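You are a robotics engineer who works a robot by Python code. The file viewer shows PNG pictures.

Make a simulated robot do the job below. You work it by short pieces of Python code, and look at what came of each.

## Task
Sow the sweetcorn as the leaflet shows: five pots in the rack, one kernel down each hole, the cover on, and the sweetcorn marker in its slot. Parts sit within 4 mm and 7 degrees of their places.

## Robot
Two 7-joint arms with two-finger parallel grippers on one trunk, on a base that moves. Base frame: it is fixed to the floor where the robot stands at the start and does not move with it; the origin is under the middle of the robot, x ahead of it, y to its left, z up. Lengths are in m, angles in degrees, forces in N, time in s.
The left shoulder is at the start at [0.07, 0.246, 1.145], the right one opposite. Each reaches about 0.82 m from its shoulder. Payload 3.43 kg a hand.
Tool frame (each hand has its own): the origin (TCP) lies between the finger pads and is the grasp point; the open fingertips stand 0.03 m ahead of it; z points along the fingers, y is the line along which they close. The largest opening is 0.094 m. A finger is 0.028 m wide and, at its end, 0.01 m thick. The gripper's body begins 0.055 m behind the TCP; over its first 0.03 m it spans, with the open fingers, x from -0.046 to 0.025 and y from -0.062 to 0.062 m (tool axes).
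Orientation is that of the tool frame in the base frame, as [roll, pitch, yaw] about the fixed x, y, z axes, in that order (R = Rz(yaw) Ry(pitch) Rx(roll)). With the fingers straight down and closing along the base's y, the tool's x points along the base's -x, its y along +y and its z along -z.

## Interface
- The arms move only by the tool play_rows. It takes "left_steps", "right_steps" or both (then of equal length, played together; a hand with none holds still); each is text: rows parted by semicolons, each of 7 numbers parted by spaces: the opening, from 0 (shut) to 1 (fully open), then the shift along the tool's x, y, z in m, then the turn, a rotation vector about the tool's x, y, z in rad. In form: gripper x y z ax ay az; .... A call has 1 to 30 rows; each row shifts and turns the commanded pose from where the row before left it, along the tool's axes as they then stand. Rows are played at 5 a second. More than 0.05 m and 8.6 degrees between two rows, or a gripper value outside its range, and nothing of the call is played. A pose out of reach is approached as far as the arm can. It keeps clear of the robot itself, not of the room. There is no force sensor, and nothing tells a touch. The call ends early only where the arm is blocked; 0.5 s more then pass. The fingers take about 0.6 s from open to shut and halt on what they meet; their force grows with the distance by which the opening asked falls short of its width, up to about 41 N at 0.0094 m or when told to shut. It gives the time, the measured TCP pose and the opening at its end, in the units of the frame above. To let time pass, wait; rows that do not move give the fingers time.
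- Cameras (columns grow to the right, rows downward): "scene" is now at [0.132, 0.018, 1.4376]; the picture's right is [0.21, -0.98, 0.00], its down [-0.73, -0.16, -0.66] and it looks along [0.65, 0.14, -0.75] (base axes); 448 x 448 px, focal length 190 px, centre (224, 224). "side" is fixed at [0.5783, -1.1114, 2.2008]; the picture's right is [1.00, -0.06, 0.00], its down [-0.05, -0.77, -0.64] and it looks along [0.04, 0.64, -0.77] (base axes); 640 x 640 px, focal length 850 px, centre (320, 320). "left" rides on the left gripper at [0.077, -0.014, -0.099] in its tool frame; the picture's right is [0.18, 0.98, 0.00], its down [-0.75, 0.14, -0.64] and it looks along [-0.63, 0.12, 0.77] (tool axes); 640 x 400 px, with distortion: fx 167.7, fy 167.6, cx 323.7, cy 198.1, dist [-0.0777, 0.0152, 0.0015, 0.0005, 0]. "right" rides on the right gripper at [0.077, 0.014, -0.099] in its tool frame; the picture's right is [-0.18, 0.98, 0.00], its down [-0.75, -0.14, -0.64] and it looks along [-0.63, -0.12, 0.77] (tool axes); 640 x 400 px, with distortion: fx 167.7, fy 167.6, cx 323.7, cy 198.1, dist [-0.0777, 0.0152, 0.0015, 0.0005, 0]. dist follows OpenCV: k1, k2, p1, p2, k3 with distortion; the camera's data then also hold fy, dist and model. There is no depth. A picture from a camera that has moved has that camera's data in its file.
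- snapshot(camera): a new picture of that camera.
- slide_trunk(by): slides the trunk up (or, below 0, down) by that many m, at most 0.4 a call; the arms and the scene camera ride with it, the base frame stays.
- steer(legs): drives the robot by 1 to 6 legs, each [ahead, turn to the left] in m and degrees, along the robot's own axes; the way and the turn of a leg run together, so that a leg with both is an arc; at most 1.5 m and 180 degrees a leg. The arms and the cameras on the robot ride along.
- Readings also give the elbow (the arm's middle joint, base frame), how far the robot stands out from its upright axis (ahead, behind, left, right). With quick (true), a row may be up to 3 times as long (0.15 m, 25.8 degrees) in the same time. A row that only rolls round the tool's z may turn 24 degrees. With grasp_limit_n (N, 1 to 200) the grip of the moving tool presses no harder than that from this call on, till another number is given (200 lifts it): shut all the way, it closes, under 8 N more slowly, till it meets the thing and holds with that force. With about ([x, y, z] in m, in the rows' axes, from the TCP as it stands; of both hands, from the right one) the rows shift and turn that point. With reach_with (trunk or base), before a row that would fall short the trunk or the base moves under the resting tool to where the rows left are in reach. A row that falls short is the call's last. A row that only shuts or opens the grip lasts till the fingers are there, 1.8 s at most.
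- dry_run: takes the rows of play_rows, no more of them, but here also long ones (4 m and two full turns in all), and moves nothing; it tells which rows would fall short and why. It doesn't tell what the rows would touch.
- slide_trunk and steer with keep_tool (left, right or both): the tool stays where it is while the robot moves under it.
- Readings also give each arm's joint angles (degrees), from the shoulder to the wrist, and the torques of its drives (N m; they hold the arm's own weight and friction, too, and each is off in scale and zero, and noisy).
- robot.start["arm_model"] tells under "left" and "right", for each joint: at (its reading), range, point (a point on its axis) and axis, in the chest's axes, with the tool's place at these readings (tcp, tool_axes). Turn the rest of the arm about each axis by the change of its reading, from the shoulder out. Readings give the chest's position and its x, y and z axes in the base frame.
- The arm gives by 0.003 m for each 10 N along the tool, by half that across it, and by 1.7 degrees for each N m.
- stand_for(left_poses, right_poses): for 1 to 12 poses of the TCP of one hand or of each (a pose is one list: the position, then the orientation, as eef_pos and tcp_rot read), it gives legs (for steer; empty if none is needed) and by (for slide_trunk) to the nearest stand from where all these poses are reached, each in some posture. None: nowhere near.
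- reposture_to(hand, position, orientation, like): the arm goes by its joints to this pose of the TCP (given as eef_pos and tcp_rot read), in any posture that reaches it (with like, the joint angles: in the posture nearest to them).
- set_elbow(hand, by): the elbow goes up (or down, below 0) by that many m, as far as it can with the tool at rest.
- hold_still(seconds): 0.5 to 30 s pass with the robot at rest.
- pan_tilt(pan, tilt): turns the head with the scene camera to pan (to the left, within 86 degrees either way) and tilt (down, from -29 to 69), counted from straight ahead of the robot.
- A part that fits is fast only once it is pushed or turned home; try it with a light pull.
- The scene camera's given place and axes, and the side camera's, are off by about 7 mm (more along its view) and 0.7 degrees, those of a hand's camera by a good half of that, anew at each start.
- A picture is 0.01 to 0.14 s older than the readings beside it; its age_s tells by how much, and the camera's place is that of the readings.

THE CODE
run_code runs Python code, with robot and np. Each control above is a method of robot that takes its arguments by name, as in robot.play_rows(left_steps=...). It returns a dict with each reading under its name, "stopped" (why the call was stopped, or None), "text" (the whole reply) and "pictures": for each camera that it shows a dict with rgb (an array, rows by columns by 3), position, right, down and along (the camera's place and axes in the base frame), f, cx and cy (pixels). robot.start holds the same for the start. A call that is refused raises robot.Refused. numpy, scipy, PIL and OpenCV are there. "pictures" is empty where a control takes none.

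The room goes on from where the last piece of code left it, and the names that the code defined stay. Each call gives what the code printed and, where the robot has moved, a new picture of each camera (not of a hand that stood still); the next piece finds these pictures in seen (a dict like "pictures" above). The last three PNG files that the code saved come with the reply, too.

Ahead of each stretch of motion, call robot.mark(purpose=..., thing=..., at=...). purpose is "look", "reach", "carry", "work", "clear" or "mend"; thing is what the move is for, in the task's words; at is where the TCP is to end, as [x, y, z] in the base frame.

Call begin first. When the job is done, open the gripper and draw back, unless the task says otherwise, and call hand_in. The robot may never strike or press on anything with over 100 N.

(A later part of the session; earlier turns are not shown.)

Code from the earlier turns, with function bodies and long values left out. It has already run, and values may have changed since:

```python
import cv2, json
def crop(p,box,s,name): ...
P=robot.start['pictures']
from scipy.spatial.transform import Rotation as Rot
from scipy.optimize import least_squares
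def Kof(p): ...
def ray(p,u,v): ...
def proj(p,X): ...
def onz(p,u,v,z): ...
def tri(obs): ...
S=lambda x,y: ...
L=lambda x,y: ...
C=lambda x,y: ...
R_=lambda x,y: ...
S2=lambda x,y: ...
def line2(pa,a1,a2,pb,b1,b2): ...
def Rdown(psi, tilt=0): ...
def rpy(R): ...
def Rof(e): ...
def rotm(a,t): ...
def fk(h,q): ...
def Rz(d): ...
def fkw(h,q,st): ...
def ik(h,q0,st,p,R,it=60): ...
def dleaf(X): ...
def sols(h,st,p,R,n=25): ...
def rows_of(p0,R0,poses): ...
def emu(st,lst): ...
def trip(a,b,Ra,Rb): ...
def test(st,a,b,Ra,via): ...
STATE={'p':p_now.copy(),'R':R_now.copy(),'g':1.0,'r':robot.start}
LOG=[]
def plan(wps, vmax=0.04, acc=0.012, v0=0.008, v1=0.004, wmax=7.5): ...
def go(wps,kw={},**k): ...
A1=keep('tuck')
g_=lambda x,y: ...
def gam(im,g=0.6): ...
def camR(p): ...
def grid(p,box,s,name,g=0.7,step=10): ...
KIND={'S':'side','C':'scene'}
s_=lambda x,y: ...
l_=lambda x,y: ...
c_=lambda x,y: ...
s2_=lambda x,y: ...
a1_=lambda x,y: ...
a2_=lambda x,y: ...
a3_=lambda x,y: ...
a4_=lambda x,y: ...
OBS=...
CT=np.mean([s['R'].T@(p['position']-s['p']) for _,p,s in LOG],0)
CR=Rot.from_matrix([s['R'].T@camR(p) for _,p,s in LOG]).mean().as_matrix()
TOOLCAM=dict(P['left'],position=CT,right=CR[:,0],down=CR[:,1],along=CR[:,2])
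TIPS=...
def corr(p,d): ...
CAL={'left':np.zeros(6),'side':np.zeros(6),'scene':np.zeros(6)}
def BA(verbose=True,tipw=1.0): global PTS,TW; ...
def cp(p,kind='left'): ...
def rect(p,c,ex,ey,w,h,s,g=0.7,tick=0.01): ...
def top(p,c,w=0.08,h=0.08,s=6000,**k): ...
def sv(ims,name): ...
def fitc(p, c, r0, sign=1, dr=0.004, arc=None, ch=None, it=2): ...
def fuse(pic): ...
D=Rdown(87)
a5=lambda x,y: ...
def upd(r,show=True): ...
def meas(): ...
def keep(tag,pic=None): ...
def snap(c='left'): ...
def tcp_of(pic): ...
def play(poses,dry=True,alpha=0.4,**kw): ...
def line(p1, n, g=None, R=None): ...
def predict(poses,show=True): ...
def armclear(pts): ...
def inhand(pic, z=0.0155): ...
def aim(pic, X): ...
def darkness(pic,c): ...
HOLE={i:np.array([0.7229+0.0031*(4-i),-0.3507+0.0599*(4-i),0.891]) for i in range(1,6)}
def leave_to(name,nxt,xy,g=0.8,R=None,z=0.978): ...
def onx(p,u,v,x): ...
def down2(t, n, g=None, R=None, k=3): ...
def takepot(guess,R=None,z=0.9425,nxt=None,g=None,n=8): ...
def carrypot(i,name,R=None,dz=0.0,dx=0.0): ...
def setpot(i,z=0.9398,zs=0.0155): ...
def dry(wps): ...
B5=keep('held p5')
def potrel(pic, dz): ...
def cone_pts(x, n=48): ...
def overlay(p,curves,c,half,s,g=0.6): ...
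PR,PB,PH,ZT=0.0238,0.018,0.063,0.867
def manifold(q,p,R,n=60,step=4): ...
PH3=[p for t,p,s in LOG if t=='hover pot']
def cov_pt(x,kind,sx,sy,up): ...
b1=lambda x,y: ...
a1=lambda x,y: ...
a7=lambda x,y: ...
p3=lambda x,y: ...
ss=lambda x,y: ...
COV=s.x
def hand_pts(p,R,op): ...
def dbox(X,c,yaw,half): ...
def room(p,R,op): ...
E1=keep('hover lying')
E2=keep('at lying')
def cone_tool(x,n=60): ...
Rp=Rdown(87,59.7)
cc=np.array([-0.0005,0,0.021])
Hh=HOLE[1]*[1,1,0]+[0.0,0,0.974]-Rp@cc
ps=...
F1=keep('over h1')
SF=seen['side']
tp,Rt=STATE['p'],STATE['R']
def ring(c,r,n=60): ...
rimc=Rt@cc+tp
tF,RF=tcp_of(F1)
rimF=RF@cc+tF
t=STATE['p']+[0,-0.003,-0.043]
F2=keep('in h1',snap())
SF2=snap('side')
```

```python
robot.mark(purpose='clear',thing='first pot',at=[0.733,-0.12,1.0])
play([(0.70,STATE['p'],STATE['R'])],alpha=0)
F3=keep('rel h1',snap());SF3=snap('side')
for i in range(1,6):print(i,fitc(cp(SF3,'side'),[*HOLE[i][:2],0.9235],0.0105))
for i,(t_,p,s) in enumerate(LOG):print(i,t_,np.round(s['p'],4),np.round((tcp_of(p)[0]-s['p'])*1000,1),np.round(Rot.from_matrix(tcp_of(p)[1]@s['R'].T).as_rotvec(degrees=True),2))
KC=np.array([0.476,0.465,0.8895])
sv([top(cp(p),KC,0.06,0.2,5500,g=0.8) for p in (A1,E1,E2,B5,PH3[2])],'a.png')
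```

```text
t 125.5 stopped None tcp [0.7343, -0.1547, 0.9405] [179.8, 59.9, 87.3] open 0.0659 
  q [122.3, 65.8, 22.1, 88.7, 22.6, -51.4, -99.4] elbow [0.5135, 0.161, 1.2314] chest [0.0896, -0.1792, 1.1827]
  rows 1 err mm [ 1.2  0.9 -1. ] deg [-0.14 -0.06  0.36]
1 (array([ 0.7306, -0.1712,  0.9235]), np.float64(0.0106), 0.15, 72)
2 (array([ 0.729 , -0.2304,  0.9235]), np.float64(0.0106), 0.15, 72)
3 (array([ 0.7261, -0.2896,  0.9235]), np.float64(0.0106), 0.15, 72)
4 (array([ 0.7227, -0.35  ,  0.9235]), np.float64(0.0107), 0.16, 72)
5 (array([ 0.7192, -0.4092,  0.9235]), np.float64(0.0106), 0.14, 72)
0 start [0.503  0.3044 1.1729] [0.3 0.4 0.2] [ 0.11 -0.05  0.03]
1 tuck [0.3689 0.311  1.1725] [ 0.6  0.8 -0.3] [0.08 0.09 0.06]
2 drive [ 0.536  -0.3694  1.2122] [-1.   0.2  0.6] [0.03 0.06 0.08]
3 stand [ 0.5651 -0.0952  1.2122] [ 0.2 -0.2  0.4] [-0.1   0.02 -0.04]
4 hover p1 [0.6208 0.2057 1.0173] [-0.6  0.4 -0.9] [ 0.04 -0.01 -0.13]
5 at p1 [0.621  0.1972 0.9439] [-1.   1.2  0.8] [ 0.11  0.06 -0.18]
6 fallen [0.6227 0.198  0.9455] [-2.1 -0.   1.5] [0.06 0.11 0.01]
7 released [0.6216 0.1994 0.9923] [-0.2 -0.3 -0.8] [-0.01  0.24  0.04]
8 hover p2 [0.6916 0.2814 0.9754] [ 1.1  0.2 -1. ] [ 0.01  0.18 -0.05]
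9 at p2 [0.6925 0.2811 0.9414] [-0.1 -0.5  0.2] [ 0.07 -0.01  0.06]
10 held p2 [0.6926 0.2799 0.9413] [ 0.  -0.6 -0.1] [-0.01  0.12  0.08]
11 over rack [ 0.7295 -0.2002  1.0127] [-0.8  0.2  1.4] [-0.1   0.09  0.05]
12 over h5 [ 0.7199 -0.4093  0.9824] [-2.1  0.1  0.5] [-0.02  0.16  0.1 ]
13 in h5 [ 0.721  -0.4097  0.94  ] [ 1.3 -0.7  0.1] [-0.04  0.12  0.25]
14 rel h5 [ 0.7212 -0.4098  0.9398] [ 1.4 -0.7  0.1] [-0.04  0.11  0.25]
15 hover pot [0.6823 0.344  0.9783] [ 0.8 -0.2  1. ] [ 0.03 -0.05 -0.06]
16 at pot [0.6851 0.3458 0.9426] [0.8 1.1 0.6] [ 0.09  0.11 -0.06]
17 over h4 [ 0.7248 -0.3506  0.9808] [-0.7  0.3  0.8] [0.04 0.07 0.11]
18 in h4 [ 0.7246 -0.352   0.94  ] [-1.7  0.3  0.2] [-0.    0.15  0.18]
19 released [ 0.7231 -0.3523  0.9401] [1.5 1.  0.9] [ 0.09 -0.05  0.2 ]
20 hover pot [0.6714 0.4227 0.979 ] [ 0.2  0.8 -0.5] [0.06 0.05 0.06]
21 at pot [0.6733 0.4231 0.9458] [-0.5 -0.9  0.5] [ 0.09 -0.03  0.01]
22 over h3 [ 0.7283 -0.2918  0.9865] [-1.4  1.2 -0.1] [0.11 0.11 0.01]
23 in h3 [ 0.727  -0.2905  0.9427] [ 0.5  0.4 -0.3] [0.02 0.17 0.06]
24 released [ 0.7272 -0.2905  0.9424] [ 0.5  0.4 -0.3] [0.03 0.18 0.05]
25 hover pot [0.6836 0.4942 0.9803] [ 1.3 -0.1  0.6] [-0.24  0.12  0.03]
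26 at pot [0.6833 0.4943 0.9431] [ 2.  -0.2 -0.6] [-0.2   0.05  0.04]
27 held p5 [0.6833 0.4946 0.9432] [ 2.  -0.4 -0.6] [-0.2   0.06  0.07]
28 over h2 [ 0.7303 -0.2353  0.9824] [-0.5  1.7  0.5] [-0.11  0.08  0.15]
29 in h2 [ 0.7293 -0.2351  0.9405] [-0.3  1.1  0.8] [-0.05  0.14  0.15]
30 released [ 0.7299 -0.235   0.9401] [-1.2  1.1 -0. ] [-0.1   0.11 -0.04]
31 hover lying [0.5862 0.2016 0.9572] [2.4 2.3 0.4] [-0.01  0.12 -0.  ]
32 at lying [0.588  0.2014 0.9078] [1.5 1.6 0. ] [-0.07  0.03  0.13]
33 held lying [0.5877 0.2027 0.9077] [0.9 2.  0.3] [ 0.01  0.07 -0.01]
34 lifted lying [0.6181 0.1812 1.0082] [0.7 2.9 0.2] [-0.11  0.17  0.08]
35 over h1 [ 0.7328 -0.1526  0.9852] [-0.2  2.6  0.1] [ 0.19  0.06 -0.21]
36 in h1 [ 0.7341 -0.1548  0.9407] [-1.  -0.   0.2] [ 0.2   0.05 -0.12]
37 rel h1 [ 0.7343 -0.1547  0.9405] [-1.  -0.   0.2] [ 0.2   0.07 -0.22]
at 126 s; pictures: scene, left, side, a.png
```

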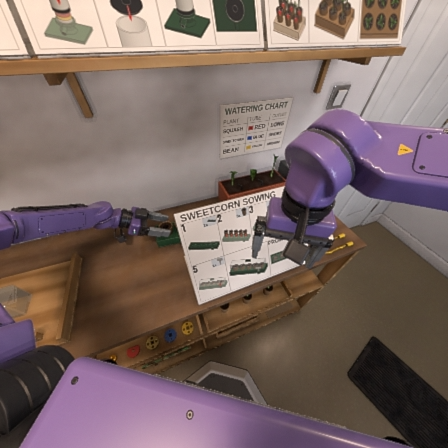

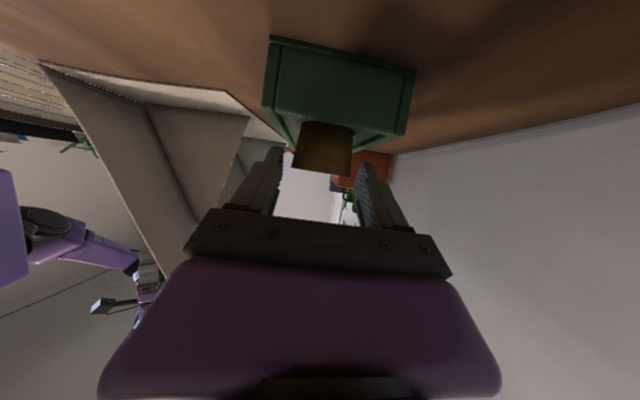

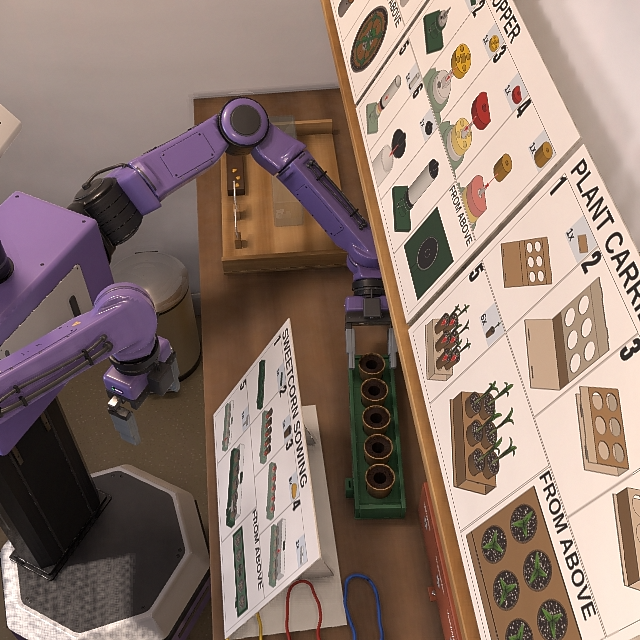

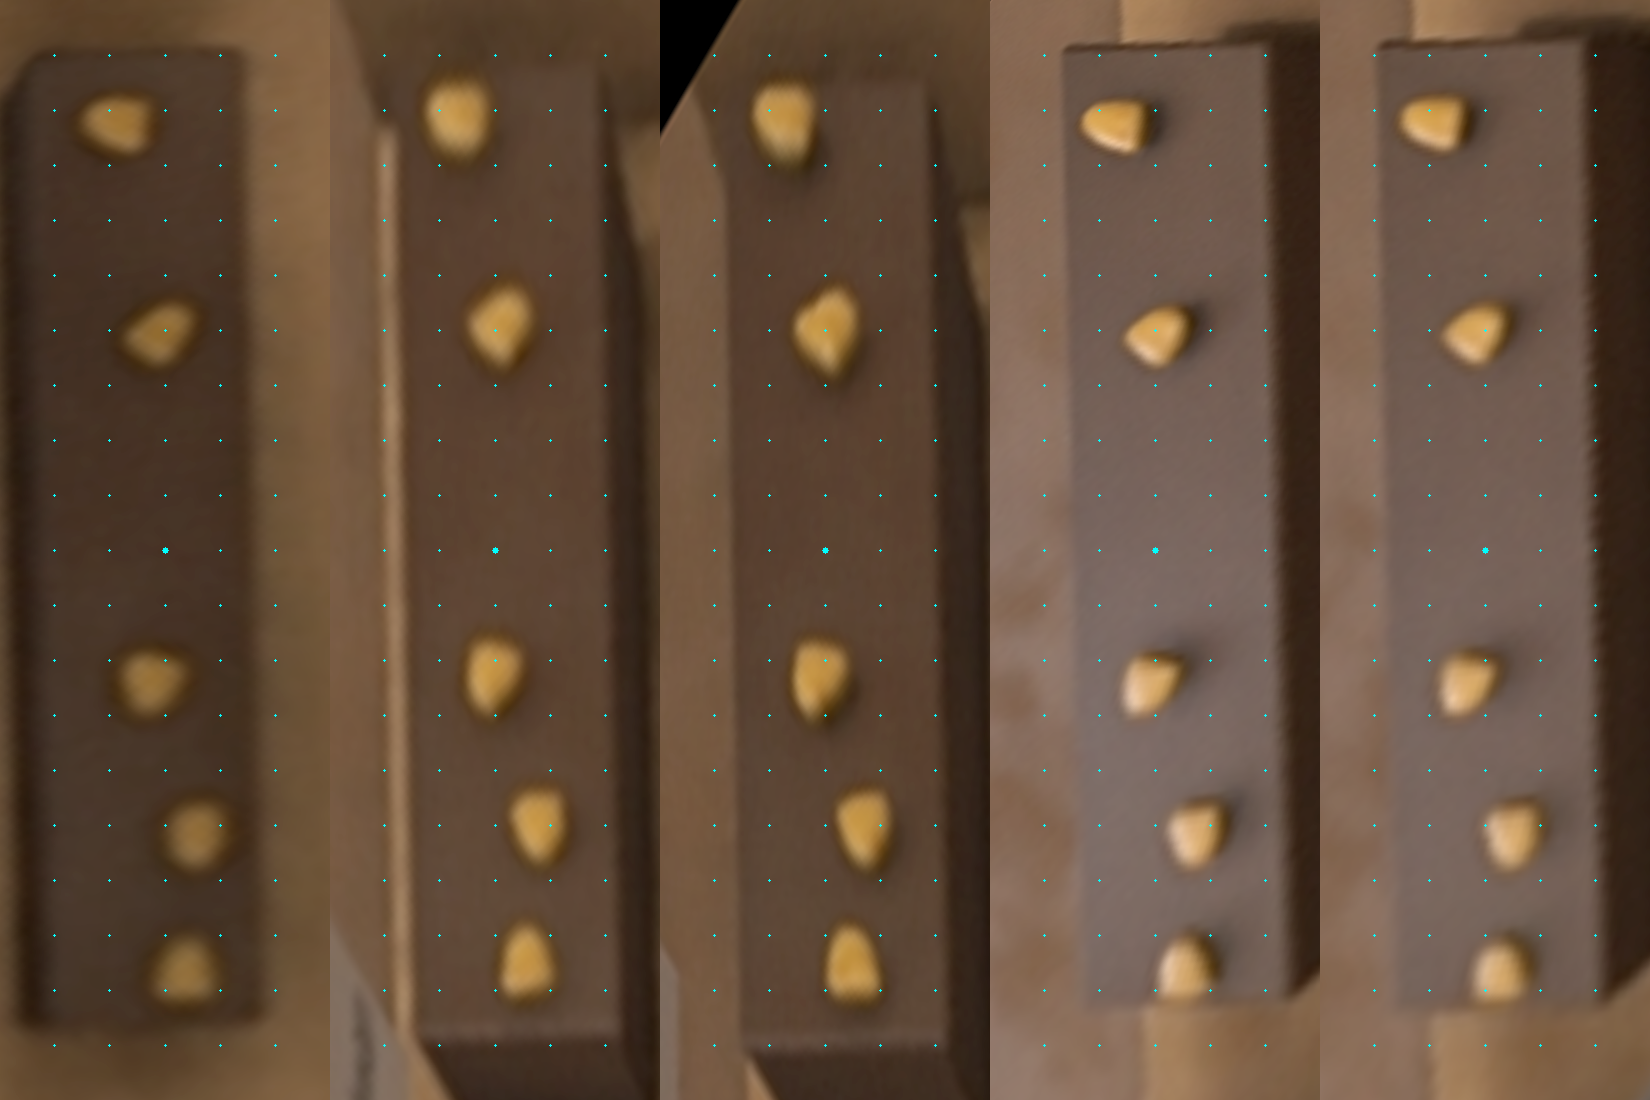

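```python
def fused(i):
    t_,p,s=LOG[i];tp,Rt=tcp_of(p);tp=(tp+s['p'])/2;Rt=Rot.from_matrix([Rt,s['R']]).mean().as_matrix();Rc=Rt@CR
    return dict(p,position=tp+Rt@CT,right=Rc[:,0],down=Rc[:,1],along=Rc[:,2])
def kern(p,X,half=0.011,s=8000,ret=False):
    # centre of the yellow blob round X, seen square to the ray
    d=np.array(X)-p['position'];d/=np.linalg.norm(d);ex=np.cross(d,[0,1,0.1]);ex/=np.linalg.norm(ex);ey=np.cross(d,ex)
    uv=proj(p,X)[0];H_,W_=p['rgb'].shape[:2]
    if not(8<uv[0]<W_-8 and 8<uv[1]<H_-8) or d@p['along']<0.3:return None
    im=rect(p,X,ex,ey,2*half,2*half,s,g=1,tick=0).astype(float);y=im[...,0]*0.6+im[...,1]*0.4-im[...,2]*0.5
    bg=np.percentile(y,30);pk=np.percentile(y,97)
    if pk<1.7*bg or pk<35:return None
    n,lab,stt,cen=cv2.connectedComponentsWithStats((y>bg+0.42*(pk-bg)).astype(np.uint8))
    if n<2:return None
    k=1+np.argmin(np.linalg.norm(cen[1:]-half*s,axis=1)+1e3*(stt[1:,4]<(0.004*s)**2));m=lab==k;area=m.sum()/s/s*1e6
    if m[0].any() or m[-1].any() or m[:,0].any() or m[:,-1].any() or not 35<area<150:return None
    c=(cen[k]+0.5)/s-half;return proj(p,np.array(X)+c[0]*ex+c[1]*ey)[0],area
K0={k:PTS[k].copy() for k in PTS}
PICS={'S':P['side'],'C':P['scene']};idx={'L':0,'A1':1,'A2':2,'A3':3,'A4':4}
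OLD=OBS;OBS={};RAD=[]
def add(n,k,uv):
    if k not in PICS:PICS[k]=fused(k)
    OBS.setdefault(n,[]).append((k,*uv))
for n in ('t1','m1a','m1b','lb','slot','lt'):
    for k,u,v in OLD[n]:add(n,idx.get(k,k),(u,v))
for j in range(1,6):
    n='k%d'%j
    for k in ['S',0,1,15,16,20,21,25,26,31,32,34]:
        p=cp(P['side'],'side') if k=='S' else cp(fused(k));o=kern(p,K0[n])
        if o is not None: add(n,k,o[0])
    print(n,[o[0] for o in OBS[n]])
for n,c0,r0,ks in [('s1',[0.6213,0.1983,0.926],.0105,['S',4]),('s2',[0.6925,0.280,0.926],.0105,['S',4,5,7,8,9]),('s3',[0.6848,0.3453,0.926],.0105,['S',8,9,15,16]),('s4',[0.6722,0.4227,0.926],.0105,['S',15,16,20,21]),('s5',[0.6845,0.4972,0.926],.0105,['S',20,21,25,26]),
   ('h1',HOLE[1],.0217,['S',3,11,28,29]),('h2',HOLE[2],.0217,['S',22,23]),('h3',HOLE[3],.0217,['S',17,18]),('h4',HOLE[4],.0217,['S',2,12,13]),('h5',HOLE[5],.0217,['S',2])]:
    for k in ks:
        p=cp(P['side'],'side') if k=='S' else cp(fused(k));f=fitc(p,c0,r0,ch=1 if n[0]=='h' else None)
        if f[2]<0.45:add(n,k,proj(p,f[0])[0])
f=fitc(cp(fused(35)),[0.732,-0.176,0.891],0.0226,ch=1,arc=(-20,200));add('h1',35,proj(cp(fused(35)),f[0])[0])
e1=lambda x,y:(345+x/5,30+y/5)
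add('m1a',31,e1(174,91));add('m1b',31,e1(465,301))
def BA2(verbose=True):
    global PTS,TW,DP
    names=[n for n in OBS if len(OBS[n])>1];X0=np.array([tri([(corr(PICS[k],CAL[KIND.get(k,'left')]),u,v) for k,u,v in OBS[n]])[0] for n in names])
    hk=[k for k in PICS if k not in KIND]
    by={k:[(i,u,v) for i,n in enumerate(names) for kk,u,v in OBS[n] if kk==k] for k in PICS};by={k:np.array(v) for k,v in by.items() if v}
    def unpack(x): return {'left':x[:6],'side':x[6:12],'scene':x[12:18]},x[18],x[19:19+6*len(hk)].reshape(-1,6),x[19+6*len(hk):].reshape(-1,3)
    hi=[names.index('h%d'%i) for i in range(1,6)];si=[names.index('s%d'%i) for i in range(1,6)];ki=[names.index('k%d'%i) for i in range(1,6)]
    def res(x,show=False):
        cal,w,dp,X=unpack(x);r=[]
        for k,o in by.items():
            pc=corr(PICS[k],cal[KIND.get(k,'left')]+(dp[hk.index(k)] if k in hk else 0));e=proj(pc,X[o[:,0].astype(int)])-o[:,1:];r+=list(np.ravel(e)/0.35)
            if show:print(k,'rms',round(float(np.sqrt((e**2).mean())),2),len(e),np.round(dp[hk.index(k)][:3]*1000,1) if k in hk else '')
        tc=corr(TOOLCAM,cal['left']);e=proj(tc,[[sx*w,y,0.03] for sx,y,u,v in TIPS])-[(u,v) for sx,y,u,v in TIPS];r+=list(np.ravel(e)/1.2)
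        if show:print('tips',np.round(e,1).tolist(),w)
        r+=list(cal['left']/np.r_[[0.004]*3,[0.006]*3])+list(cal['side']/np.r_[.006,.006,.012,[0.01]*3])+list(cal['scene']/np.r_[.006,.006,.012,[0.01]*3])+[(w-0.0135)/0.001]
        r+=list((dp/np.r_[[0.0006]*3,[0.0012]*3]).ravel())
        for ii in(hi,si,ki):r+=list((X[ii,2]-X[ii,2].mean())/0.0002)
        r+=list(np.diff(X[hi,:2],2,axis=0).ravel()/0.0002)
        return np.array(r)
    x0=np.r_[CAL['left'],CAL['side'],CAL['scene'],0.0135,np.zeros(6*len(hk)),X0.ravel()]
    s=least_squares(res,x0,loss='soft_l1',f_scale=1.5,x_scale=0.001,max_nfev=25)
    cal,TW,dp,X=unpack(s.x);CAL.update({k:v.copy() for k,v in cal.items()});PTS=dict(zip(names,X));DP=dict(zip(hk,dp))
    if verbose:res(s.x,True)
    sd_=np.sqrt(np.diag(np.linalg.inv(s.jac.T@s.jac)));sX=unpack(sd_)[3]
    for n,a,b in zip(names,X,sX):print(n,a,np.round(b*1000,1))
    for i,k in enumerate(CAL):print(k,np.round(CAL[k][:3]*1000,1),np.round(np.degrees(CAL[k][3:]),2),'sd',np.round(sd_[6*i:6*i+3]*1000,1),np.round(np.degrees(sd_[6*i+3:6*i+6]),2))
    print('cam in tool',corr(TOOLCAM,CAL['left'])['position'],'cost',s.cost,len(s.fun)-len(x0))
CAL0={k:v.copy() for k,v in CAL.items()}
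BA2()
```

```text
k1 [0, 1, 15, 16, 20, 21, 25, 31, 32, 34]
k2 ['S', 0, 1, 15, 16, 20, 21, 25, 26, 31, 32, 34]
k3 ['S', 0, 1, 20, 21, 25, 26, 31, 32, 34]
k4 ['S', 0, 1, 20, 25, 26, 31, 32, 34]
k5 ['S', 0, 1, 25, 26, 31, 32, 34]
S rms 0.15 18 
C rms 0.0 1 
0 rms 0.27 8 [ 0.1 -0.2 -1. ]
1 rms 0.25 8 [-0.1  0.6  0.1]
4 rms 0.19 5 [-0.  -1.1  0.2]
3 rms 0.13 3 [ 0.4  0.2 -0. ]
2 rms 0.21 3 [-0.3 -0.2 -0.2]
15 rms 0.05 4 [ 0.2 -0.4  0.1]
16 rms 0.1 4 [0.1 0.1 0.3]
20 rms 0.1 6 [0.2 0.9 0. ]
21 rms 0.06 5 [-0.4  0.2 -0. ]
25 rms 0.13 6 [0.2 0.2 0.2]
31 rms 0.08 7 [ 0.1 -0.2 -0.1]
32 rms 0.06 5 [-0.1 -0.3  0. ]
34 rms 0.05 5 [-0.4  0.1  0.5]
26 rms 0.08 5 [-0.5  0.1 -0.3]
5 rms 0.07 1 [ 0.5  0.1 -0.4]
7 rms 0.07 1 [-0.3 -0.2  0.1]
8 rms 0.12 2 [ 0.5 -0.7 -0.6]
9 rms 0.05 2 [ 0.7 -0.   0.1]
11 rms 0.09 1 [-0.2 -0.2 -0.1]
28 rms 0.15 1 [-0.5 -0.4 -0.2]
29 rms 0.11 1 [0.6 0.1 0. ]
22 rms 0.14 1 [-0.7 -0.2 -0.1]
23 rms 0.06 1 [-0.   0.3  0.2]
17 rms 0.07 1 [-0.3 -0.  -0. ]
18 rms 0.06 1 [ 0.3 -0.1 -0.1]
12 rms 0.08 1 [-0.1  0.3  0.2]
13 rms 0.06 1 [-0.3  0.2  0.2]
35 rms 0.09 1 [0.5 0.1 0. ]
tips [[2.2, 1.0], [-0.5, -0.0], [-0.7, 0.6], [1.7, 0.2], [-1.3, 0.1], [-1.1, 1.4]] 0.013409754737692183
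t1 [0.4468 0.1389 0.9044] [0.6 0.7 1.2]
m1a [0.4802 0.1898 0.95  ] [0.6 0.5 1.1]
m1b [0.4786 0.2432 0.9511] [0.6 0.5 1. ]
lb [ 0.6227 -0.2115  0.8622] [0.7 0.9 1.5]
slot [ 0.671  -0.3973  0.8846] [0.7 0.7 1.4]
lt [ 0.5813 -0.2079  1.1188] [1.1 6.6 7.9]
k1 [0.479  0.3881 0.8916] [0.5 0.5 0.9]
k2 [0.4811 0.4133 0.8916] [0.5 0.5 0.9]
k3 [0.4726 0.4407 0.8916] [0.5 0.5 0.9]
k4 [0.474  0.5043 0.8916] [0.5 0.6 0.9]
k5 [0.4661 0.5426 0.8916] [0.6 0.6 0.9]
s1 [0.6211 0.2004 0.928 ] [0.5 0.6 0.9]
s2 [0.6923 0.2819 0.928 ] [0.4 0.4 0.9]
s3 [0.6845 0.3471 0.928 ] [0.4 0.4 0.9]
s4 [0.6717 0.4234 0.928 ] [0.4 0.4 0.9]
s5 [0.6836 0.4985 0.928 ] [0.4 0.5 0.9]
h1 [ 0.7319 -0.1704  0.8939] [0.5 0.5 0.7]
h2 [ 0.7291 -0.2301  0.894 ] [0.4 0.4 0.8]
h3 [ 0.7263 -0.2897  0.8939] [0.4 0.4 0.8]
h4 [ 0.7234 -0.3494  0.8939] [0.5 0.5 0.8]
h5 [ 0.7205 -0.4091  0.8939] [0.6 0.6 0.8]
left [1.2 4.7 1.6] [0.19 0.27 0.02] sd [0.4 0.5 0.8] [0.08 0.06 0.09]
side [ 3.6 -1.4 -1.1] [-0.02 -0.11  0.44] sd [4.3 4.3 3.9] [0.14 0.14 0.11]
scene [-0.1 -0.2  0.1] [ 0.01 -0.01 -0.01] sd [ 5.7  4.7 11.8] [0.5  0.55 0.53]
cam in tool [ 0.0738 -0.0129 -0.1009] cost 38.08861831148838 188
at 126 s; pictures: none, as the robot has not moved
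```

```python
KPSI={1:90,2:95,3:137,4:50,5:90}
SOIL={i:fitc(cp(SF3,'side'),[*HOLE[i][:2],0.9255],0.0105)[0] for i in range(1,6)};print(SOIL)
for j in (1,3,4,5):
    k=PTS['k%d'%j];Rk=Rdown(KPSI[j]);g=np.array([k[0],k[1],0.9205])
    w=[([0.733,-0.12,1.0],Rp),([0.66,0.15,1.05],Rdown(90,10)),([k[0]+0.02,k[1],1.04],Rk),(g,Rk)]
    print(j,dry(w+[([k[0]+0.02,k[1],1.04],Rk),([0.72,0.0,1.03],D),([0.72,-0.41,0.965],D)])[:200]);q,_=predict(plan([(p,R,0,0.05) for p,R in w]))
    if j in(1,5):
        for m in manifold(q,g,Rk)[::5]: print('    ',np.round(m[0]),m[1],round(m[2],3),round(m[3],1))
```

```text
{1: array([ 0.7312, -0.1708,  0.9255]), 2: array([ 0.7298, -0.2301,  0.9255]), 3: array([ 0.7271, -0.2894,  0.9255]), 4: array([ 0.7238, -0.3499,  0.9255]), 5: array([ 0.7205, -0.4092,  0.9255])}
1 every row is in reach
predicted q [ 168.   45.  -90.  100.   32.  -42. -156.] elbow [0.4189 0.1751 1.3631] least distance of arm axis to leaflet 0.281 res 0.0002
     [ 166.   45.  -90.  101.   35.  -43. -158.] [0.4209 0.1752 1.3639] 0.107 1.5
     [ 156.   45.  -88.  101.   49.  -46. -166.] [0.4482 0.1593 1.3543] 0.103 1.4
3 every row is in reach
predicted q [ 168.   52.  -95.   88.   37.  -50. -111.] elbow [0.4219 0.197  1.3359] least distance of arm axis to leaflet 0.281 res 0.0002
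4 every row is in reach
predicted q [ 168.   59. -103.   72.   31.  -56. -170.] elbow [0.4214 0.2175 1.3055] least distance of arm axis to leaflet 0.281 res 0.1418
5 every row is in reach
predicted q [ 168.   71. -108.   55.   53.  -72. -154.] elbow [0.4194 0.2413 1.2512] least distance of arm axis to leaflet 0.281 res 0.0001
     [ 165.   71. -107.   55.   56.  -72. -155.] [0.4215 0.2414 1.252 ] 0.063 1.2
     [ 150.   72. -101.   55.   67.  -75. -158.] [0.4364 0.2347 1.2411] 0.065 1.1
     [ 135.   73.  -95.   55.   78.  -79. -159.] [0.4487 0.2286 1.2282] 0.068 1.4
     [ 120.   73.  -88.   55.   88.  -83. -160.] [0.4586 0.2232 1.2138] 0.071 1.9
     [ 105.   73.  -81.   55.   99.  -88. -159.] [0.4662 0.2184 1.1977] 0.072 2.3
     [  90.   72.  -75.   55.  109.  -93. -158.] [0.4714 0.2141 1.18  ] 0.073 2.5
     [  76.   70.  -70.   55.  121.  -99. -156.] [0.4738 0.2107 1.1604] 0.073 2.6
     [  62.   68.  -66.   55.  133. -105. -153.] [0.4729 0.2081 1.1394] 0.072 2.5
     [  49.   66.  -64.   55.  146. -111. -149.] [0.4681 0.2069 1.1177] 0.072 2.2
     [  38.   64.  -63.   55.  159. -118. -143.] [0.4593 0.2072 1.0966] 0.072 1.7
at 126 s; pictures: scene, side
```

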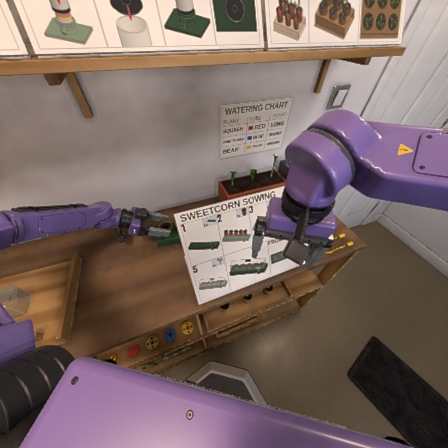

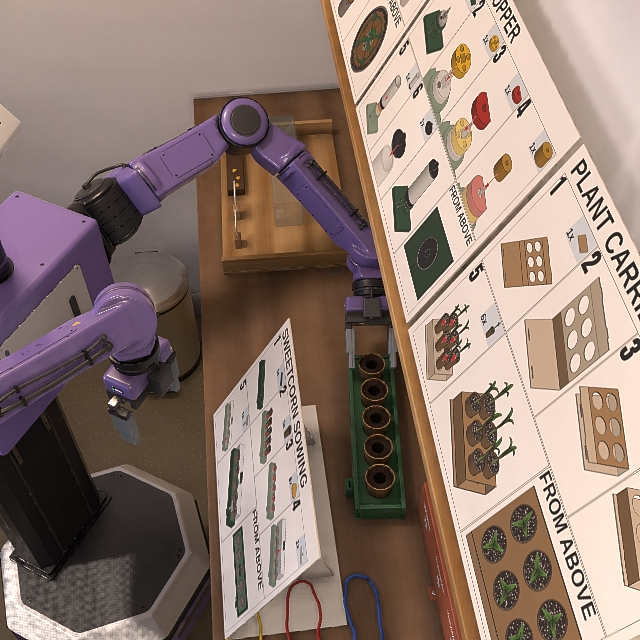

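```python
k=PTS['k1'];Rk=Rdown(KPSI[1]);p0=STATE['p']
play(plan([(p0+[0.001,0.022,0.045],Rp,0.70)],vmax=0.015,acc=0.006,v0=0.004,v1=0.012),alpha=0) if False else None
robot.mark(purpose='reach',thing='first kernel',at=[float(k[0]),float(k[1]),0.9205])
ps=plan([(p0+[0.001,0.03,0.06],Rp,0.70,0.025),([0.66,0.17,1.05],Rdown(90,12),0.4,0.1),([k[0]+0.004,k[1]+0.004,1.035],Rk,0.26,0.05),([k[0],k[1],0.947],Rk,0.26)],vmax=0.04,acc=0.006,v0=0.004,v1=0.002)
print(len(ps));play(ps,alpha=0.3)
```

```text
26
t 131.2 stopped None tcp [0.4802, 0.3906, 0.9472] [-179.9, 0.2, 89.9] open 0.0243 
  q [161.5, 41.4, -90.4, 101.1, 41.6, -48.4, -160.2] elbow [0.4351, 0.1536, 1.3701] chest [0.0896, -0.1791, 1.1831]
  rows 26 err mm [1.2 2.5 0.2] deg [-0.2  0.1 -0.1]
at 131 s; pictures: scene, left, side
```

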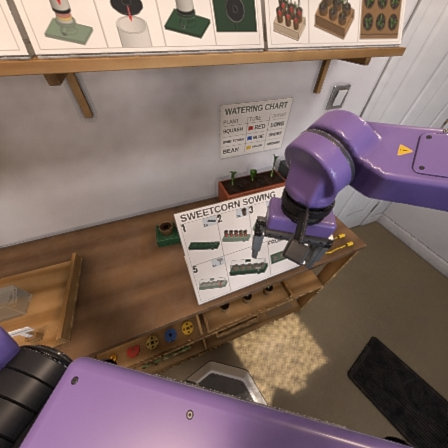

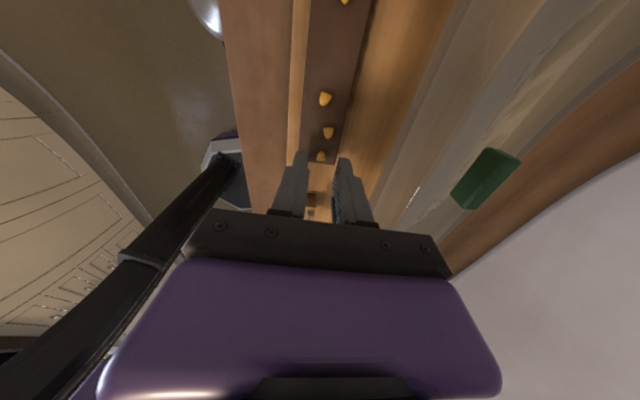

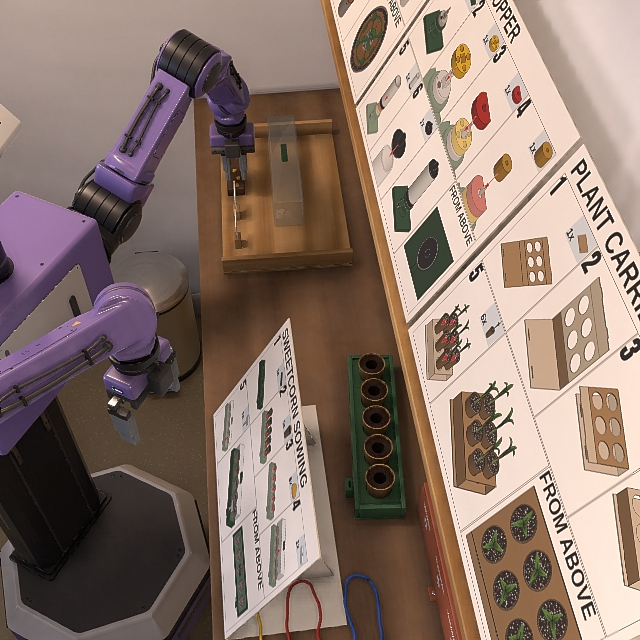

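```python
G1=keep('hover k1');iG=len(LOG)-1;pG=cp(fused(iG))
def pnp_shift(p,names,half=0.010):
    # shift of the camera that fits the known kernels
    ob=[(PTS[n],kern(p,PTS[n],half)) for n in names];ob=[(X,o[0]) for X,o in ob if o is not None]
    s=least_squares(lambda d:np.r_[np.ravel([(proj(dict(p,position=p['position']+d),X)[0]-uv)/0.2 for X,uv in ob]),d/0.001],np.zeros(3),x_scale=0.001)
    return s.x,len(ob),np.round(s.fun[:-3]*0.2,2)
print(pnp_shift(pG,['k1','k2','k3']),pG['position']-cp(G1)['position'])
for n in('k1','k2','k3'):
    o=kern(pG,PTS[n]);print(n,o and (onz(pG,*o[0],0.8916),o[1]),PTS[n])
sv([top(pG,[0.476,0.425,0.8916],0.06,0.11,10000,g=0.8,tick=0.005),rect(cp(E2),[0.479,0.3881,0.885],[-1,0,0],[0,0,-1],0.06,0.11,10000,tick=0.005)],'a.png')
grid(G1,(280,80,380,200),9,'b.png')
# block's top corners
e2=lambda x,y:(cp(fused(31)),345+x/5,30+y/5)
print(onz(*e2(622,757),0.889),onz(*e2(703,632),0.889))
```

```text
(array([-0.0003, -0.0008, -0.0005]), 3, array([-0.09, -0.27, -0.13,  0.3 ,  0.18, -0.04])) [ 0.0001  0.0004 -0.0001]
k1 (array([0.4794, 0.3884, 0.8916]), np.float64(74.296875)) [0.479  0.3881 0.8916]
k2 (array([0.4815, 0.4143, 0.8916]), np.float64(76.859375)) [0.4811 0.4133 0.8916]
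k3 (array([0.4727, 0.4414, 0.8916]), np.float64(76.14062500000001)) [0.4726 0.4407 0.8916]
[0.4947 0.3791 0.889 ] [0.4579 0.3777 0.889 ]
at 131 s; pictures: a.png, b.png
```

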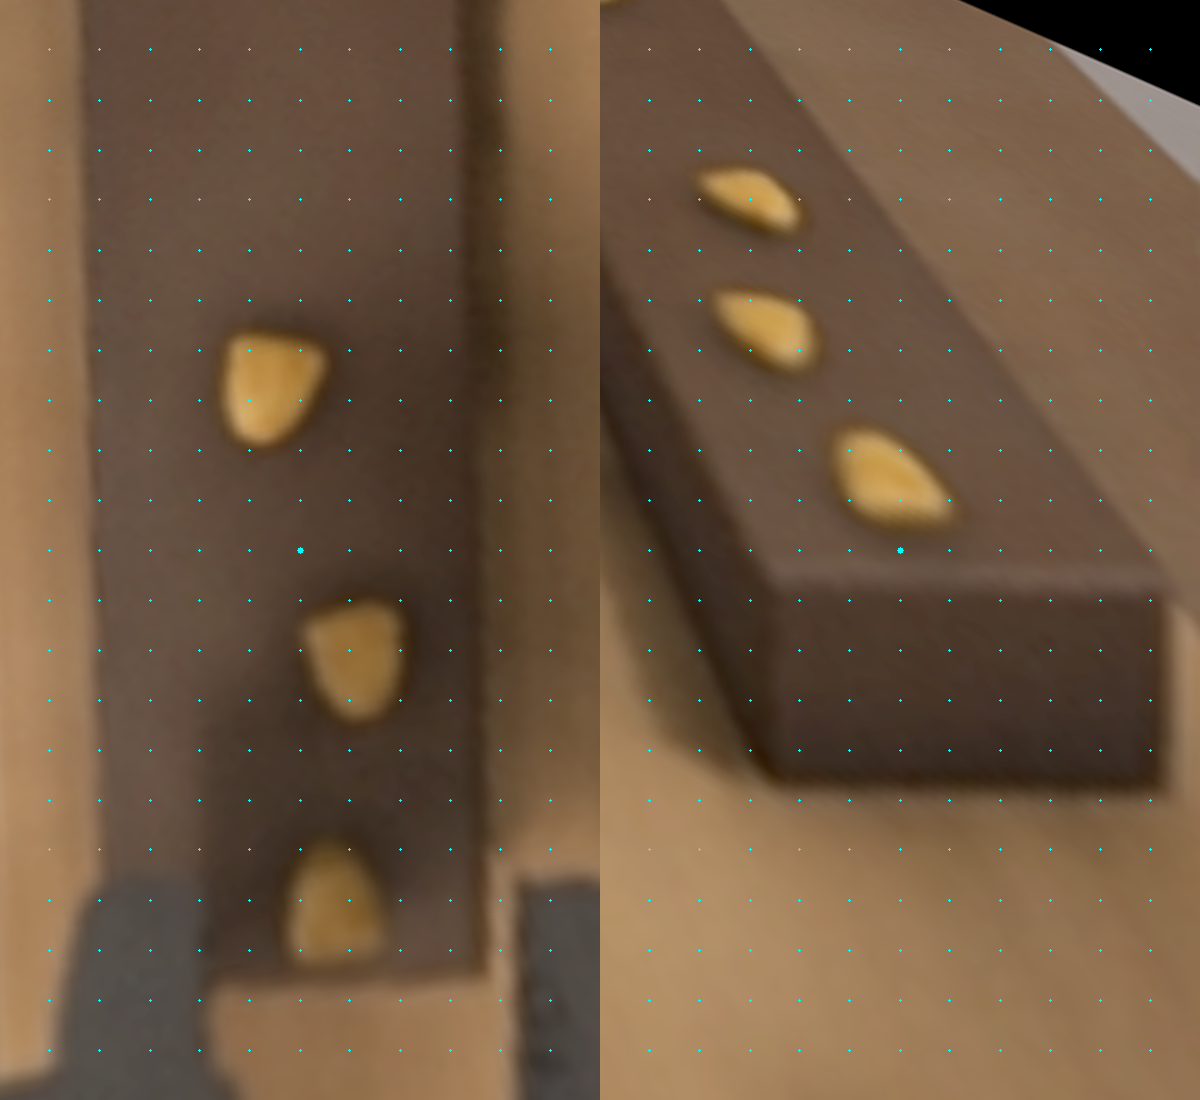

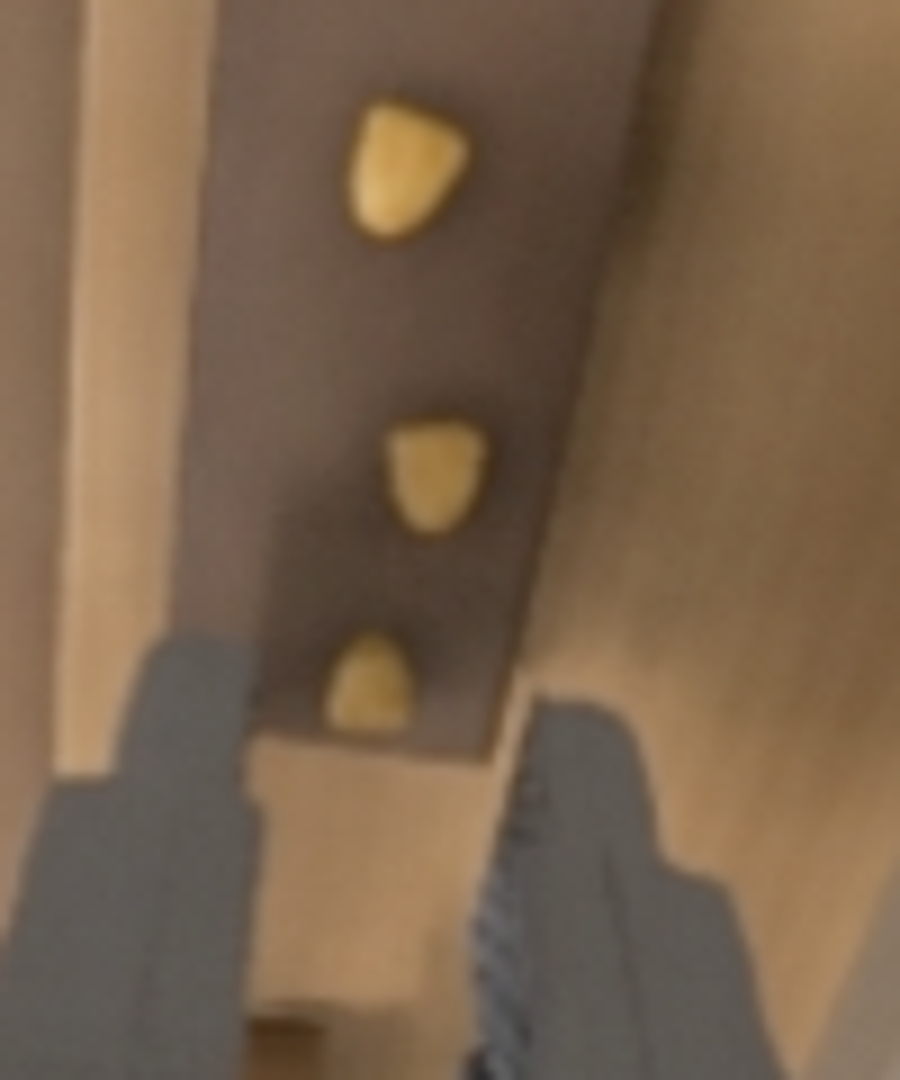

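```python
def tcp_f(i):
    p=fused(i);R=camR(p)@CR.T;return p['position']-R@CT,R
d,_,_=pnp_shift(pG,['k1','k2','k3']);real=tcp_f(iG)[0]+d;print(real,STATE['p'])
k=PTS['k1'];t=np.array([k[0],k[1],0.9190])+(STATE['p']-real);print(t)
play(down2(t,9,R=Rdown(94),k=3),alpha=0)
G2=keep('at k1',snap());i2=len(LOG)-1;p2=cp(fused(i2));o=pnp_shift(p2,['k1','k2','k3']);print(o,tcp_f(i2)[0]+o[0])
grid(G2,(280,90,380,210),9,'b.png')
```

```text
[0.4799 0.3894 0.9468] [0.4793 0.3888 0.9471]
[0.4784 0.3875 0.9192]
t 133.3 stopped None tcp [0.4799, 0.3886, 0.92] [-179.8, -0.1, 93.8] open 0.0243 
  q [159.9, 44.9, -88.8, 100.6, 43.5, -45.1, -159.1] elbow [0.4423, 0.1619, 1.3538] chest [0.0893, -0.1797, 1.1822]
  rows 9 err mm [1.5 1.1 0.8] deg [ 0.09  0.21 -0.2 ]
(array([-0.001 , -0.0002,  0.0001]), 2, array([-0.12,  0.02,  0.08, -0.02])) [0.4791 0.3883 0.9203]
at 133 s; pictures: scene, left, side, b.png
```

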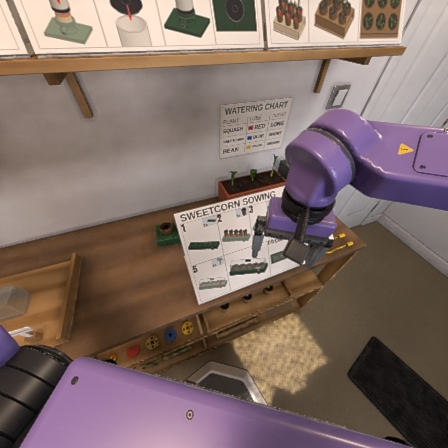

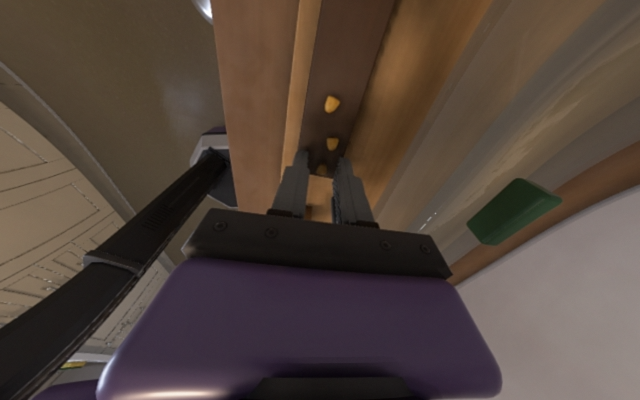

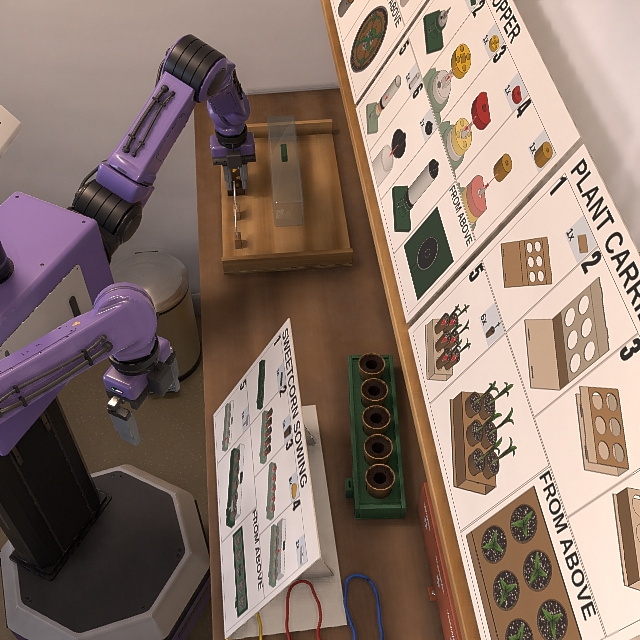

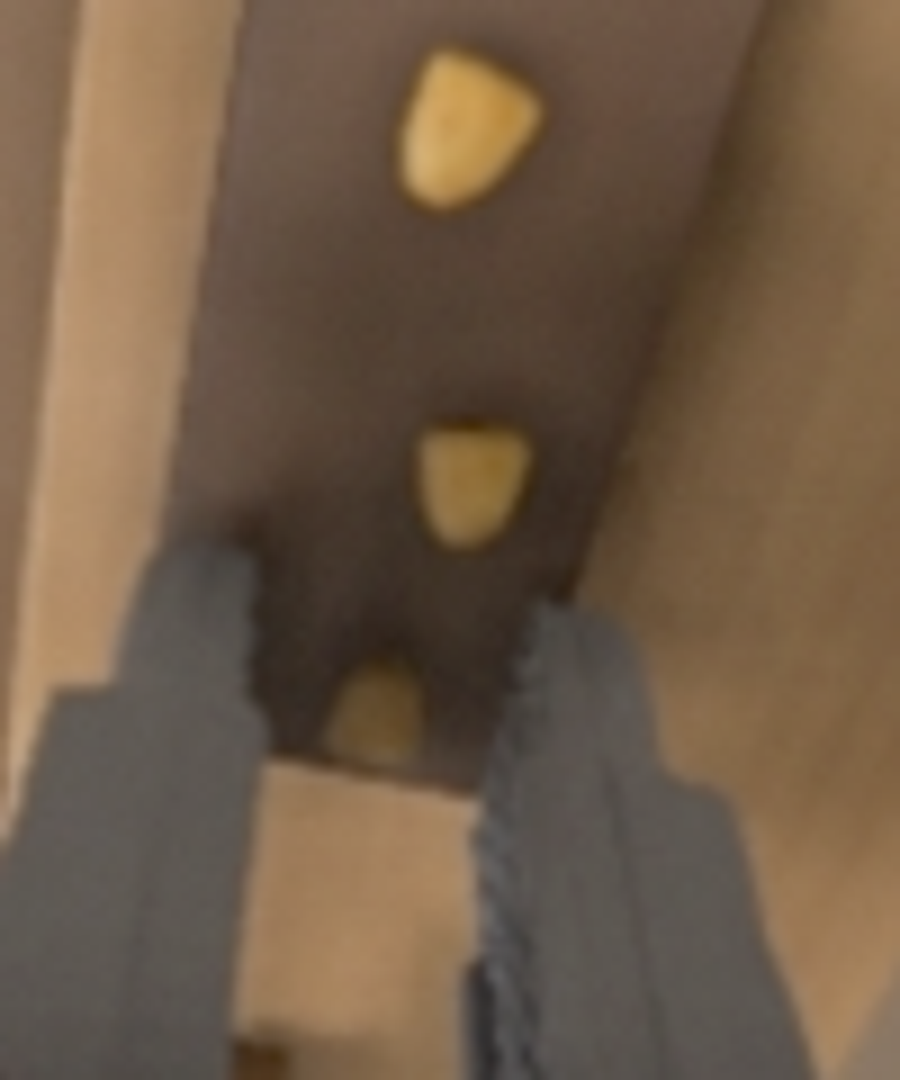

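```python
print(STATE['r']['left_joint torques'])
play([(STATE['g'],STATE['p']-[0,0,0.0012],STATE['R'])],alpha=0);print(STATE['r']['left_joint torques'])
G3=keep('at k1 b',snap())
def motion(a,b,pts,win=21):
    # camera shift between two pictures from known 3D points tracked by their patches
    pa=cp(a);uv=proj(pa,pts);ga=cv2.cvtColor(a['rgb'],7);gb=cv2.cvtColor(b['rgb'],7)
    u0=(uv-0.5).astype(np.float32).reshape(-1,1,2);u1,ok,_=cv2.calcOpticalFlowPyrLK(ga,gb,u0,None,winSize=(win,win),maxLevel=1);fl=(u1-u0).reshape(-1,2)
    s=least_squares(lambda d:np.ravel(proj(dict(pa,position=pa['position']+d),pts)-uv-fl),np.zeros(3),x_scale=0.001,loss='soft_l1',f_scale=0.1)
    return np.round(s.x*1000,2),np.round(fl,2).tolist(),np.round(s.fun,2).tolist()
tabp=[cov_pt(COV,'t',1,1,1),cov_pt(COV,'t',-1,1,1),cov_pt(COV,'t',1,-1,1),cov_pt(COV,'t',-1,-1,0)]
print(motion(G2,G3,np.array([PTS['k2'],PTS['k3']]+tabp),15),G3['position']-G2['position'])
```

```text
[2.18, -13.79, -3.18, -4.19, -0.04, 0.01, 0.0]
t 133.7 stopped None tcp [0.4799, 0.3886, 0.92] [-179.9, -0.1, 93.8] open 0.0243 
  q [159.9, 44.9, -88.8, 100.6, 43.5, -45.0, -159.2] elbow [0.4423, 0.1619, 1.3538] chest [0.0893, -0.1797, 1.1821]
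  rows 1 err mm [1.5 1.1 2. ] deg [ 0.09  0.11 -0.2 ]
[2.28, -13.18, -2.3, -4.31, 0.0, 0.04, 0.08]
(array([-0.  , -0.01,  0.26]), [[-0.05000000074505806, -0.019999999552965164], [-0.019999999552965164, -0.009999999776482582], [-0.3499999940395355, -0.3400000035762787], [-0.550000011920929, -0.46000000834465027], [-0.4300000071525574, -0.4399999976158142], [0.09000000357627869, 0.07000000029802322]], [0.05, -0.12, 0.01, -0.08, -0.18, 0.02, 0.06, 0.14, 0.17, 0.12, -0.29, -0.33]) [-0.0001 -0.0001  0.    ]
at 134 s; pictures: scene, side
```

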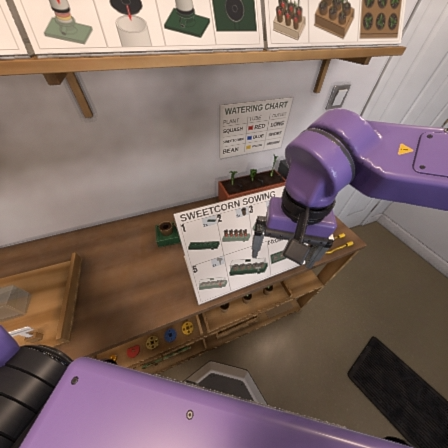

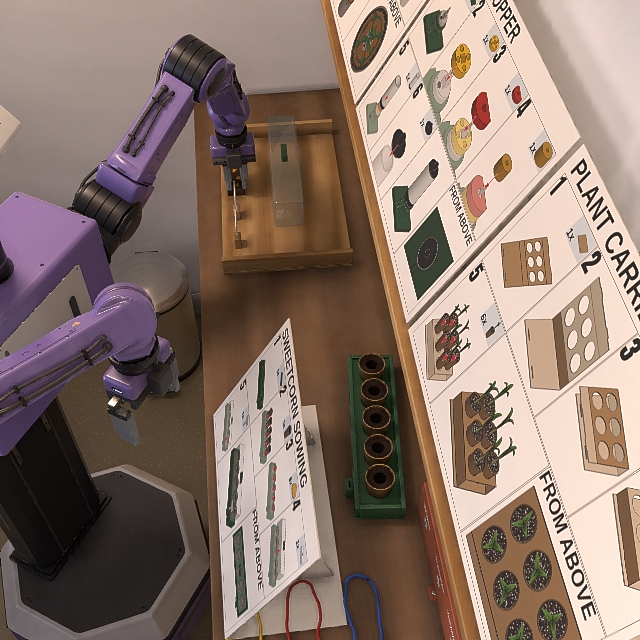

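```python
p1=STATE['p']+[0,0,0.0025]
play([(STATE['g'],p1,STATE['R']),(0.0,p1,STATE['R'])],alpha=0,grasp_limit_n=7)
G4=keep('held k1',snap());grid(G4,(285,130,360,205),12,'b.png',0.5);print(STATE['r']['left_joint torques'])
```

```text
t 135.2 stopped None tcp [0.4801, 0.3882, 0.9201] [-179.9, -0.1, 93.8] open 0.0076 
  q [160.0, 44.7, -88.8, 100.8, 43.4, -44.9, -159.2] elbow [0.4436, 0.1628, 1.3524] chest [0.0895, -0.1792, 1.1821]
  rows 2 err mm [ 1.7  0.7 -0.4] deg [ 0.09  0.11 -0.2 ]
[1.58, -14.56, -2.91, -5.44, 0.03, -0.09, 0.07]
at 135 s; pictures: scene, left, side, b.png
```

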